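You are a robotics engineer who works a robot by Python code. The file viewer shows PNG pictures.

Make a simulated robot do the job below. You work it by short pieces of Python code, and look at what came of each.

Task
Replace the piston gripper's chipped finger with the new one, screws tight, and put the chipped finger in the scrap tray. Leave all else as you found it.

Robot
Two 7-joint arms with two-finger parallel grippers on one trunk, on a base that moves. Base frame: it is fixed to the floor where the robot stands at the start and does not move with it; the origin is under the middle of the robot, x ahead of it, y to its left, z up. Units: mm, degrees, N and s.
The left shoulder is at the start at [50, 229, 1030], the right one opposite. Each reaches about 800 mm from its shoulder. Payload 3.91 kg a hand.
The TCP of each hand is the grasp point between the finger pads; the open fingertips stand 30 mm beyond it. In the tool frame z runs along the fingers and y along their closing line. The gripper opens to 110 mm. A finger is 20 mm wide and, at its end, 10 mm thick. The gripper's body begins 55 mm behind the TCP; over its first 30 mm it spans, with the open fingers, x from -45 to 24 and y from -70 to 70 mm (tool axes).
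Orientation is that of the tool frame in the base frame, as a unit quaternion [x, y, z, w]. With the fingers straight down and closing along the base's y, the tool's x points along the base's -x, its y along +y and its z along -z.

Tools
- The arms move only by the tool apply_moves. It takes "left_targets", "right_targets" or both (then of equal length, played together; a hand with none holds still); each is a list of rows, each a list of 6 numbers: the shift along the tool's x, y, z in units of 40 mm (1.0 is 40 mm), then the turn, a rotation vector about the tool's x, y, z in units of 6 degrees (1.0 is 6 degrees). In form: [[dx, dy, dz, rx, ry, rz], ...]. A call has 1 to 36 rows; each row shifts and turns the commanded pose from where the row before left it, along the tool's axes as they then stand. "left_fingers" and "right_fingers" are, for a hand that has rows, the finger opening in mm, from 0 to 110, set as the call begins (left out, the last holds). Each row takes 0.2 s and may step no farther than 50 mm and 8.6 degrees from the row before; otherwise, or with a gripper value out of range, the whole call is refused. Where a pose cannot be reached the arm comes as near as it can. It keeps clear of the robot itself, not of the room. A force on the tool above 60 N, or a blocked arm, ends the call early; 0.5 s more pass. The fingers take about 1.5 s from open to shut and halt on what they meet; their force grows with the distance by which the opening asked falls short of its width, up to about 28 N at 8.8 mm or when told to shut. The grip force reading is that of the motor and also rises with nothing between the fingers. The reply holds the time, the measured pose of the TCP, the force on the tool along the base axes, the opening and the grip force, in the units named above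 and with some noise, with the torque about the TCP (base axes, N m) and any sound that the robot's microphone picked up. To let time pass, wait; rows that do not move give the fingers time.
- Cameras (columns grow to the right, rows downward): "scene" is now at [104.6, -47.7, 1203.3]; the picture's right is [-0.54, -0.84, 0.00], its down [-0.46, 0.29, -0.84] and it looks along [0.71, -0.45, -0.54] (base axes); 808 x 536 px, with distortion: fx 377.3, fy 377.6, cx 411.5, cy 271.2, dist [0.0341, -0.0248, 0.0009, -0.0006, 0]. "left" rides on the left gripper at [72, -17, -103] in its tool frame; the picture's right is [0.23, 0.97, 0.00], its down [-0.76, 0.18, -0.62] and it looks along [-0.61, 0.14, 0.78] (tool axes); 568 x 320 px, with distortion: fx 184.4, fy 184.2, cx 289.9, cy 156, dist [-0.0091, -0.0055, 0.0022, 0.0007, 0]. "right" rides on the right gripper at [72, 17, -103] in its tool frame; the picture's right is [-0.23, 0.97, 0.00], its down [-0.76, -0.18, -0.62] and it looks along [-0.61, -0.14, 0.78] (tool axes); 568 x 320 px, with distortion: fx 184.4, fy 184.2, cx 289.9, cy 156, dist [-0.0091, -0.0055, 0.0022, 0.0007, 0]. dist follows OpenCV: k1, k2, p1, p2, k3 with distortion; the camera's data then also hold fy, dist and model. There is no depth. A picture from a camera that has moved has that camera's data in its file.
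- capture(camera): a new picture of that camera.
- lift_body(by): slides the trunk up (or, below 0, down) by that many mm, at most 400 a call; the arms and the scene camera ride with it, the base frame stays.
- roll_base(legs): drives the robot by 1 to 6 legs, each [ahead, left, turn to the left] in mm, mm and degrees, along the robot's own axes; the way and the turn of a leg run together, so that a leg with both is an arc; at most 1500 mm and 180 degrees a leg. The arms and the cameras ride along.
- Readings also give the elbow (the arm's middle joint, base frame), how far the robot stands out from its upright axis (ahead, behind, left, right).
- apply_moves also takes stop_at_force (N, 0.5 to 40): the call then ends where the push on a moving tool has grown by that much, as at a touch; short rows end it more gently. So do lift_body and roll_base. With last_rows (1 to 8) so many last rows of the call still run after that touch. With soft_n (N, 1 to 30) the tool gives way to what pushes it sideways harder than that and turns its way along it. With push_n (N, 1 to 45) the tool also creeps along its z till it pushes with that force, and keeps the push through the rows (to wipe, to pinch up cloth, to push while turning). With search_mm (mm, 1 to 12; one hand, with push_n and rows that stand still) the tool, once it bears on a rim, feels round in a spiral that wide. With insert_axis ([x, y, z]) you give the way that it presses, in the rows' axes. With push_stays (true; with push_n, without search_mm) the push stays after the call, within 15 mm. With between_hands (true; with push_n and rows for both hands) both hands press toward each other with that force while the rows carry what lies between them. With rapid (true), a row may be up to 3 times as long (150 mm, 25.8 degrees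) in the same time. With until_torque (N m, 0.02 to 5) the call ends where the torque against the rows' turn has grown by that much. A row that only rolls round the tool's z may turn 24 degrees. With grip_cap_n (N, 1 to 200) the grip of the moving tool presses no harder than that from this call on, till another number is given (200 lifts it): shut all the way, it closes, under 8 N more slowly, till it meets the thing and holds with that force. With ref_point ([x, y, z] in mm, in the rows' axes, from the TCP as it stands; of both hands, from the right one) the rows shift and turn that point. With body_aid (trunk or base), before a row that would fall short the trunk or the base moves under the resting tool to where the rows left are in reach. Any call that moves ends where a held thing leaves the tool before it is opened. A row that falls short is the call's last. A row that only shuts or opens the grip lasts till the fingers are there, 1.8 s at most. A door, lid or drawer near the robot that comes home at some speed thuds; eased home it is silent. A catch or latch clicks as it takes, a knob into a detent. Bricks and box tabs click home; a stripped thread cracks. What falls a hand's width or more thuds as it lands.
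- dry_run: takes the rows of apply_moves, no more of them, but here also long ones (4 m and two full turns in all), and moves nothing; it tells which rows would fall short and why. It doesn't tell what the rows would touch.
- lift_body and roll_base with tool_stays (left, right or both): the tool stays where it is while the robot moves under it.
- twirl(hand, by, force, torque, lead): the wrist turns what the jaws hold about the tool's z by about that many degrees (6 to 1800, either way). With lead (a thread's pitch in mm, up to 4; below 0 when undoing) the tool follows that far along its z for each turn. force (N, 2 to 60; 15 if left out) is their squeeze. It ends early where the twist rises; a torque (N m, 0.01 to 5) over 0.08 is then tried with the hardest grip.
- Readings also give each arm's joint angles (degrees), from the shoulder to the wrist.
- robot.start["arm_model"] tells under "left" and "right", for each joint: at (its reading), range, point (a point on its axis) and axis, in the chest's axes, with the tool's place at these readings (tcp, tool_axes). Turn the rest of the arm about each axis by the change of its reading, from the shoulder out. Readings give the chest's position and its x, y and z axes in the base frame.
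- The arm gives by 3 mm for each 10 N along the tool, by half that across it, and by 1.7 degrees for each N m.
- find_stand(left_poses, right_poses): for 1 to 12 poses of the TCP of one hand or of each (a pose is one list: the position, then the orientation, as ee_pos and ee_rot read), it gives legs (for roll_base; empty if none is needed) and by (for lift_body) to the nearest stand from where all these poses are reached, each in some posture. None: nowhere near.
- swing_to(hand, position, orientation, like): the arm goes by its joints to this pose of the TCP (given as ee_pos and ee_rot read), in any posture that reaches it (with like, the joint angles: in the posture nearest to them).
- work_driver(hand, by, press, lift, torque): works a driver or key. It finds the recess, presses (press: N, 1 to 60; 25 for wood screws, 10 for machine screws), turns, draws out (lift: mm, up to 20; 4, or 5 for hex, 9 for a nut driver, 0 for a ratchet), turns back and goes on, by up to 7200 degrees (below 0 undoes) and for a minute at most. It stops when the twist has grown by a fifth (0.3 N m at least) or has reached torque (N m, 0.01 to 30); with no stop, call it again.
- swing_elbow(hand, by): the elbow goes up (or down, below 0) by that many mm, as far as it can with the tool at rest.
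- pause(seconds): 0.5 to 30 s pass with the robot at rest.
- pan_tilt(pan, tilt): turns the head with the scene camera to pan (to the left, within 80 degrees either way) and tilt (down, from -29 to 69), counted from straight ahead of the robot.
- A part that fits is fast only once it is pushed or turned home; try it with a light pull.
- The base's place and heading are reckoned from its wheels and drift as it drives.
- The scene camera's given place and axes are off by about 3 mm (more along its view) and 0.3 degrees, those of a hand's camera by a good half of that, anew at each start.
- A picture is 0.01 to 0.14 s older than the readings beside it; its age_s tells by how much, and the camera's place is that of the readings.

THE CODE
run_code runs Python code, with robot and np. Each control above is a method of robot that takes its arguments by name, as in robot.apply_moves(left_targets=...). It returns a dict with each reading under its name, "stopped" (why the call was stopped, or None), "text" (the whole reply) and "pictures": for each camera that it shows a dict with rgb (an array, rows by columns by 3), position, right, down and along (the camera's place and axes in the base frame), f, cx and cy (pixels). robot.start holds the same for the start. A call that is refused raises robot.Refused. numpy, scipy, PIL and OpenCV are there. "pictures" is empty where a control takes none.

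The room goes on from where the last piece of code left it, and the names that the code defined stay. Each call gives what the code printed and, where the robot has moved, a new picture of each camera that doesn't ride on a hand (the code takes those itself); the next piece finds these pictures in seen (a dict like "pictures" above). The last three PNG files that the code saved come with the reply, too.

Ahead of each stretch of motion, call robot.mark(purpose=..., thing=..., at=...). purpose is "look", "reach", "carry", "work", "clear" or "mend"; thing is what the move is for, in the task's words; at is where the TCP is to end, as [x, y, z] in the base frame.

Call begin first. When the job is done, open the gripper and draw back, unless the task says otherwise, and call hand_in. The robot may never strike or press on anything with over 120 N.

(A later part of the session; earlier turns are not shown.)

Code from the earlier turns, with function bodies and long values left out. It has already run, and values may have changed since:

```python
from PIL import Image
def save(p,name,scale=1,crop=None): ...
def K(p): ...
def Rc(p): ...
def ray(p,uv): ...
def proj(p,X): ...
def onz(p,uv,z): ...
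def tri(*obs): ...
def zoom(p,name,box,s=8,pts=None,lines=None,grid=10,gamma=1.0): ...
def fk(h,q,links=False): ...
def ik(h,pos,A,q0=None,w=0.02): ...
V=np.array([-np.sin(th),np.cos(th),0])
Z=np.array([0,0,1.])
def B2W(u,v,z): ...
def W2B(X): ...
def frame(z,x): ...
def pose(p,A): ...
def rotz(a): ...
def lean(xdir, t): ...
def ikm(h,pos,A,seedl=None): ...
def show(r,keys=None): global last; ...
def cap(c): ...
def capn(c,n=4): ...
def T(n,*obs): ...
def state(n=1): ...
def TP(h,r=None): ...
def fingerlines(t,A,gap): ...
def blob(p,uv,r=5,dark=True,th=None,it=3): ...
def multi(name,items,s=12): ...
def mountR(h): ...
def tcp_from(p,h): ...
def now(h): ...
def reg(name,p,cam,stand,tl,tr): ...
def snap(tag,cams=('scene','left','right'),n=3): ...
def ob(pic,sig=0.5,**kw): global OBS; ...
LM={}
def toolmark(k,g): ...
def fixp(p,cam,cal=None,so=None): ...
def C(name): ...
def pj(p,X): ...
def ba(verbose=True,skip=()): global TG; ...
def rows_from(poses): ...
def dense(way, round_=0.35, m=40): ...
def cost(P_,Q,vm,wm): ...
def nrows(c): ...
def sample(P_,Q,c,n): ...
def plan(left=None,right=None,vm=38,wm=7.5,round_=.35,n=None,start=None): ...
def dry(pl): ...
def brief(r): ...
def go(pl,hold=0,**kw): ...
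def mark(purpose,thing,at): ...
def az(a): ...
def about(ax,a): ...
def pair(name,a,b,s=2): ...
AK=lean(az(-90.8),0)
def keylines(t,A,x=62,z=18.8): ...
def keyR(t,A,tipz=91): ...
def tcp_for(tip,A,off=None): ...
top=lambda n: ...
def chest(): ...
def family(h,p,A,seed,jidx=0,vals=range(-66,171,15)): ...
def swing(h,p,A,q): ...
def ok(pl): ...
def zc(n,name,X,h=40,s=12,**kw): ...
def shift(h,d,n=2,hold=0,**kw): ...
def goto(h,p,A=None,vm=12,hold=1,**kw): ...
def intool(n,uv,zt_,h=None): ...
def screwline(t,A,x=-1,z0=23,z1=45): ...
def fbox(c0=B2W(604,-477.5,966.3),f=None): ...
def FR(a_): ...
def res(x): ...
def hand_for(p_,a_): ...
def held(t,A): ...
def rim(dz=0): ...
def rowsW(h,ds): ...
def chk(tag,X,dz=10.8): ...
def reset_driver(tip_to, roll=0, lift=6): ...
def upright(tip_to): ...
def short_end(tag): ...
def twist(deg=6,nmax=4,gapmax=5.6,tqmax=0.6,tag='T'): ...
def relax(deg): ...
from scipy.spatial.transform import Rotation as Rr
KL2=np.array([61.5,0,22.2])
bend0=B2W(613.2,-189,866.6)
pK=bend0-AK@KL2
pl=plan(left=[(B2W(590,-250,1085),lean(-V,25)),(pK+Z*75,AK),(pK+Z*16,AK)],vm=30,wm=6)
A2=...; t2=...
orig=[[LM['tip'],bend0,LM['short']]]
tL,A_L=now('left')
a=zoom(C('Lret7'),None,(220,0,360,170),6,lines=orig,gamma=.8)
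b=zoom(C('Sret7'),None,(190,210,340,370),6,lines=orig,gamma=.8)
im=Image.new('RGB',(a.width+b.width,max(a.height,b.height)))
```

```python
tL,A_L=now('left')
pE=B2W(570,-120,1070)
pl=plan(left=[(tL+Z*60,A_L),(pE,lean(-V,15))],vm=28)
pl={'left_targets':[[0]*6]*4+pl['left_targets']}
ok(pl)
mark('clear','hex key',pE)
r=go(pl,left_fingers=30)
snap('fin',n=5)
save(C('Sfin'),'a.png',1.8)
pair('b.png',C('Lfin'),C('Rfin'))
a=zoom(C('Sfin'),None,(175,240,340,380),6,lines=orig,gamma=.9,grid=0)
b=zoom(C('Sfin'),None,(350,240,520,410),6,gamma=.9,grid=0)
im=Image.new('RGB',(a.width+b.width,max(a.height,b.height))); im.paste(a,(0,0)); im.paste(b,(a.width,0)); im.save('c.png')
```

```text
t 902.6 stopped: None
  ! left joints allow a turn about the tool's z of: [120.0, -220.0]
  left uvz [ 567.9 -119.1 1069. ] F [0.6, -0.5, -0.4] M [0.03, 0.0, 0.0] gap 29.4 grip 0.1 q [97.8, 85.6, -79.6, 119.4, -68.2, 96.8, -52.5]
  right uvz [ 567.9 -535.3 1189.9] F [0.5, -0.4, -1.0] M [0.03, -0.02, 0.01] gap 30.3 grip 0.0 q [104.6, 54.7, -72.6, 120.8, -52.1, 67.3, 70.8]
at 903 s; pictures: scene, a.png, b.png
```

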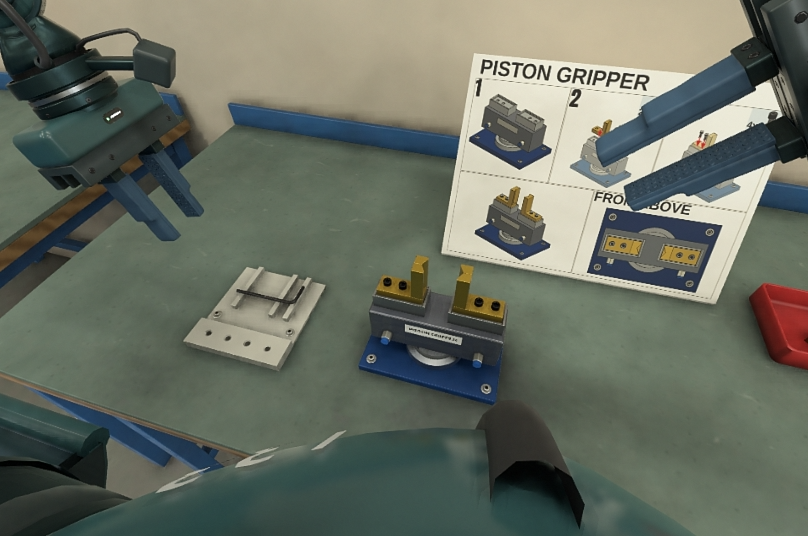

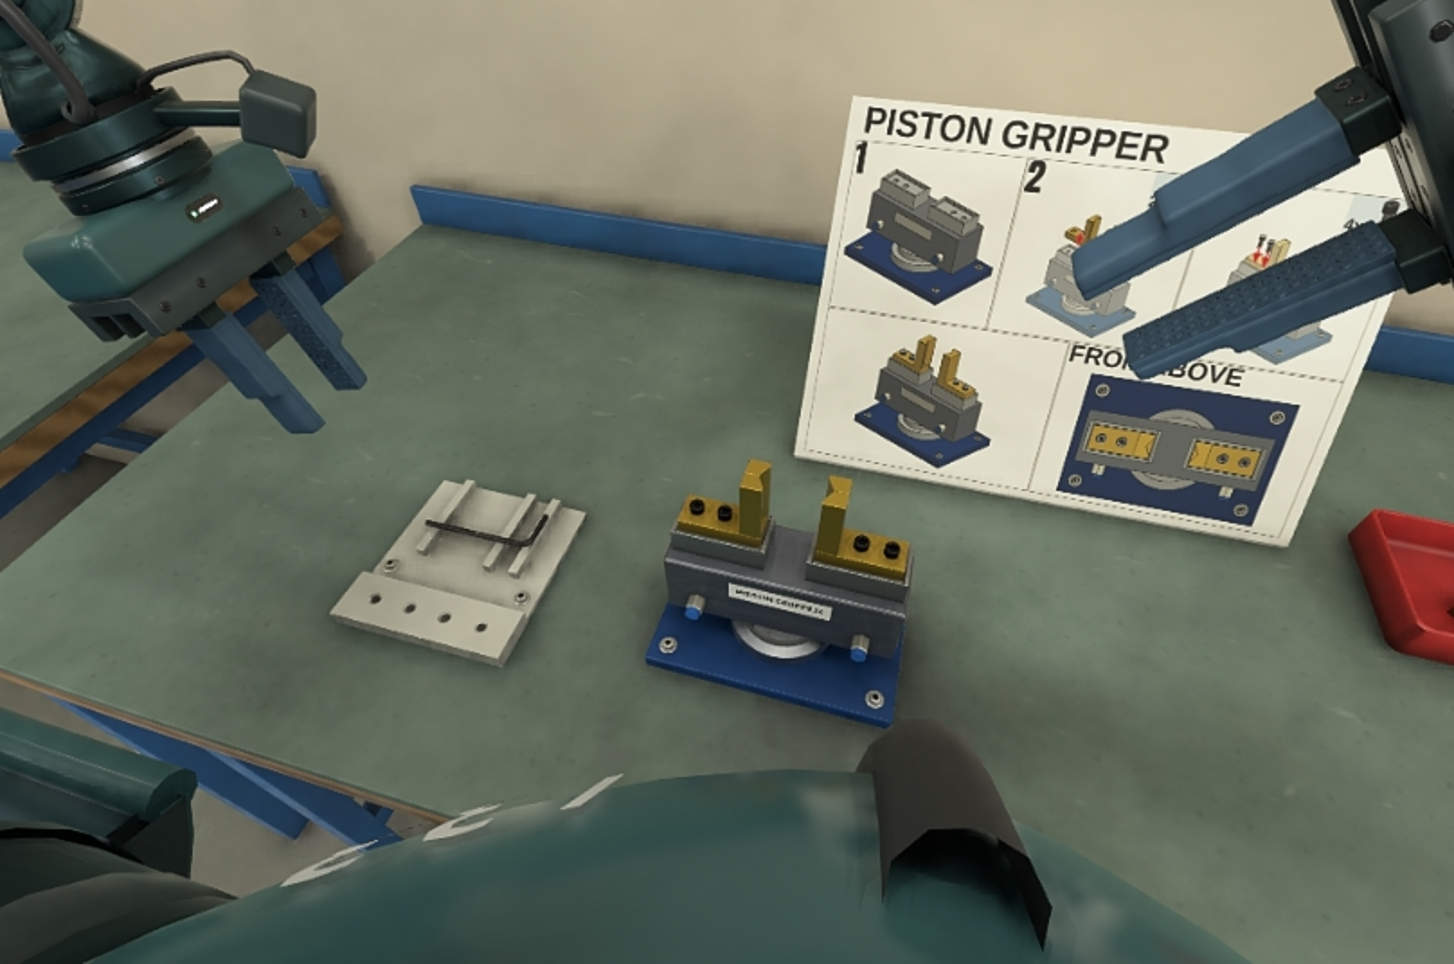

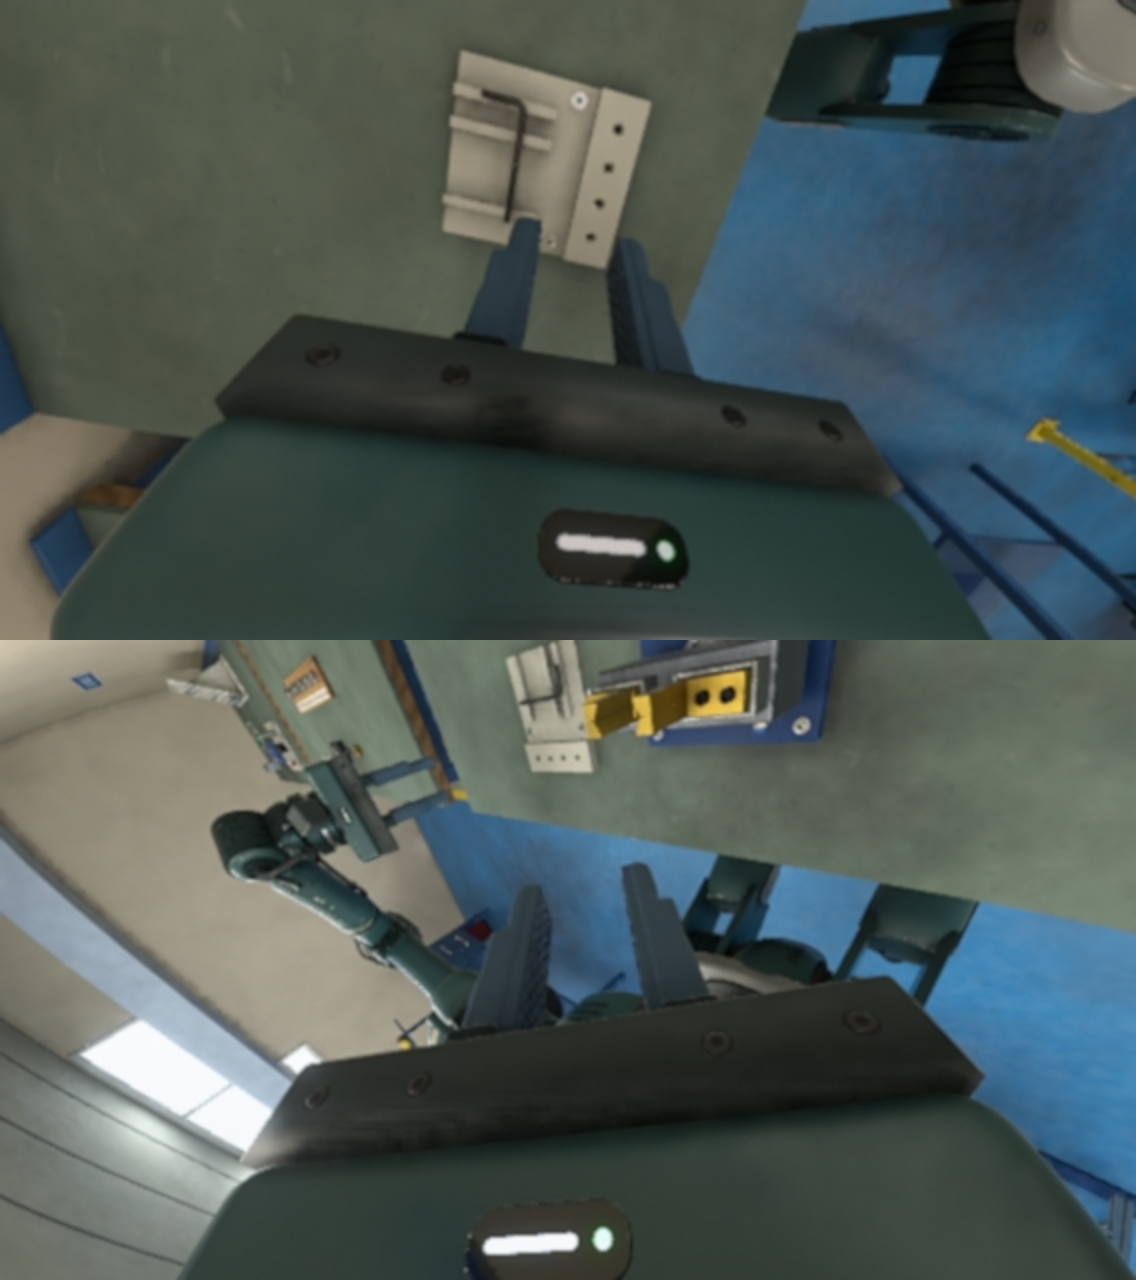

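```python
a=zoom(C('Sfin'),None,(360,245,520,345),7,gamma=.85,grid=0)
b=zoom(C('Rret0'),None,(435,130,535,220),7,gamma=.85,grid=0)
im=Image.new('RGB',(a.width+b.width,max(a.height,b.height))); im.paste(a,(0,0)); im.paste(b,(a.width,0)); im.save('a.png')
```

```text
at 903 s; pictures: a.png
```

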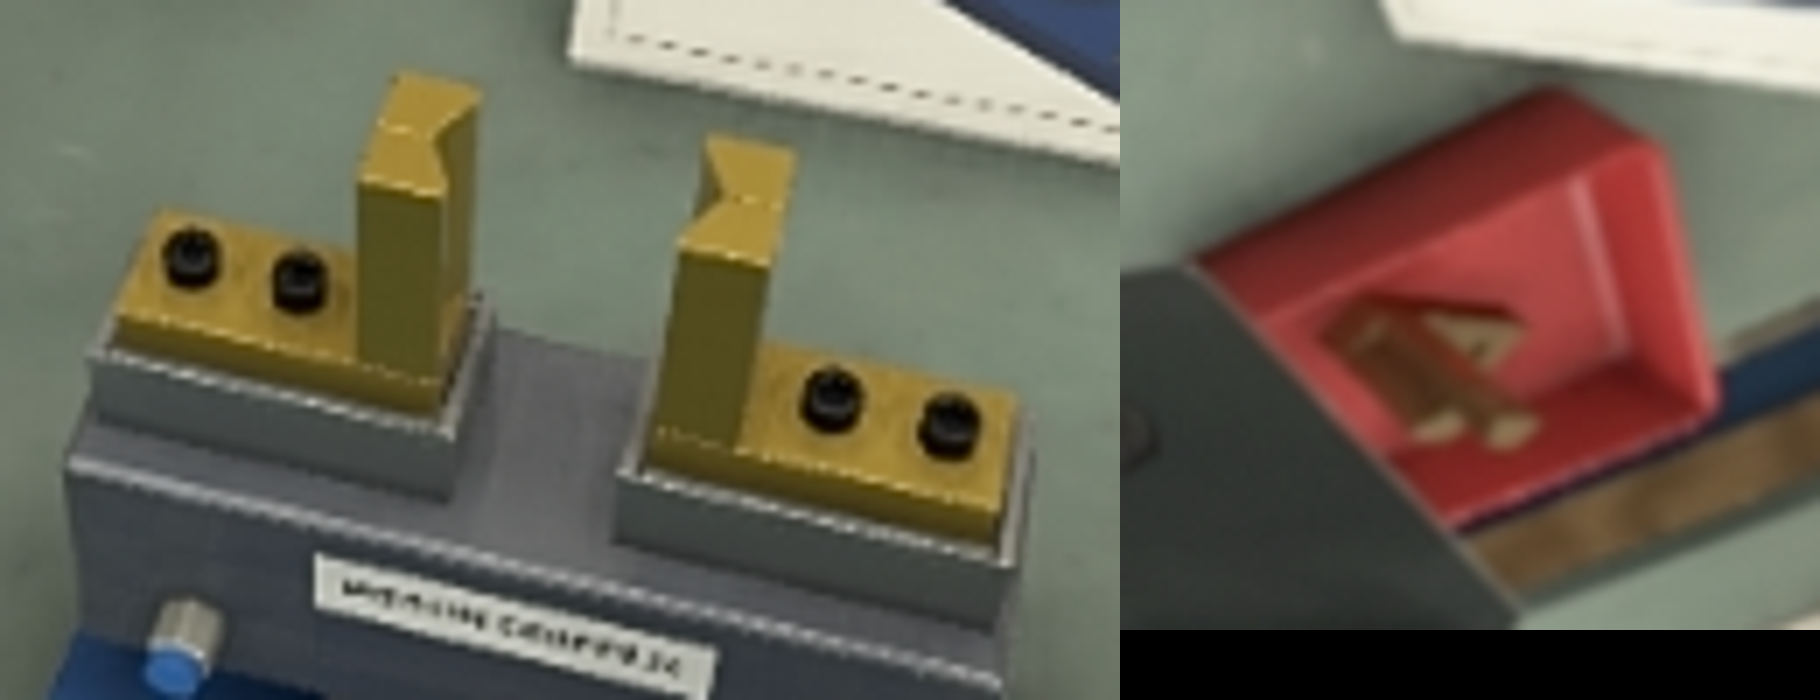

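Request:
hand_in()

```text
Handed in.
```

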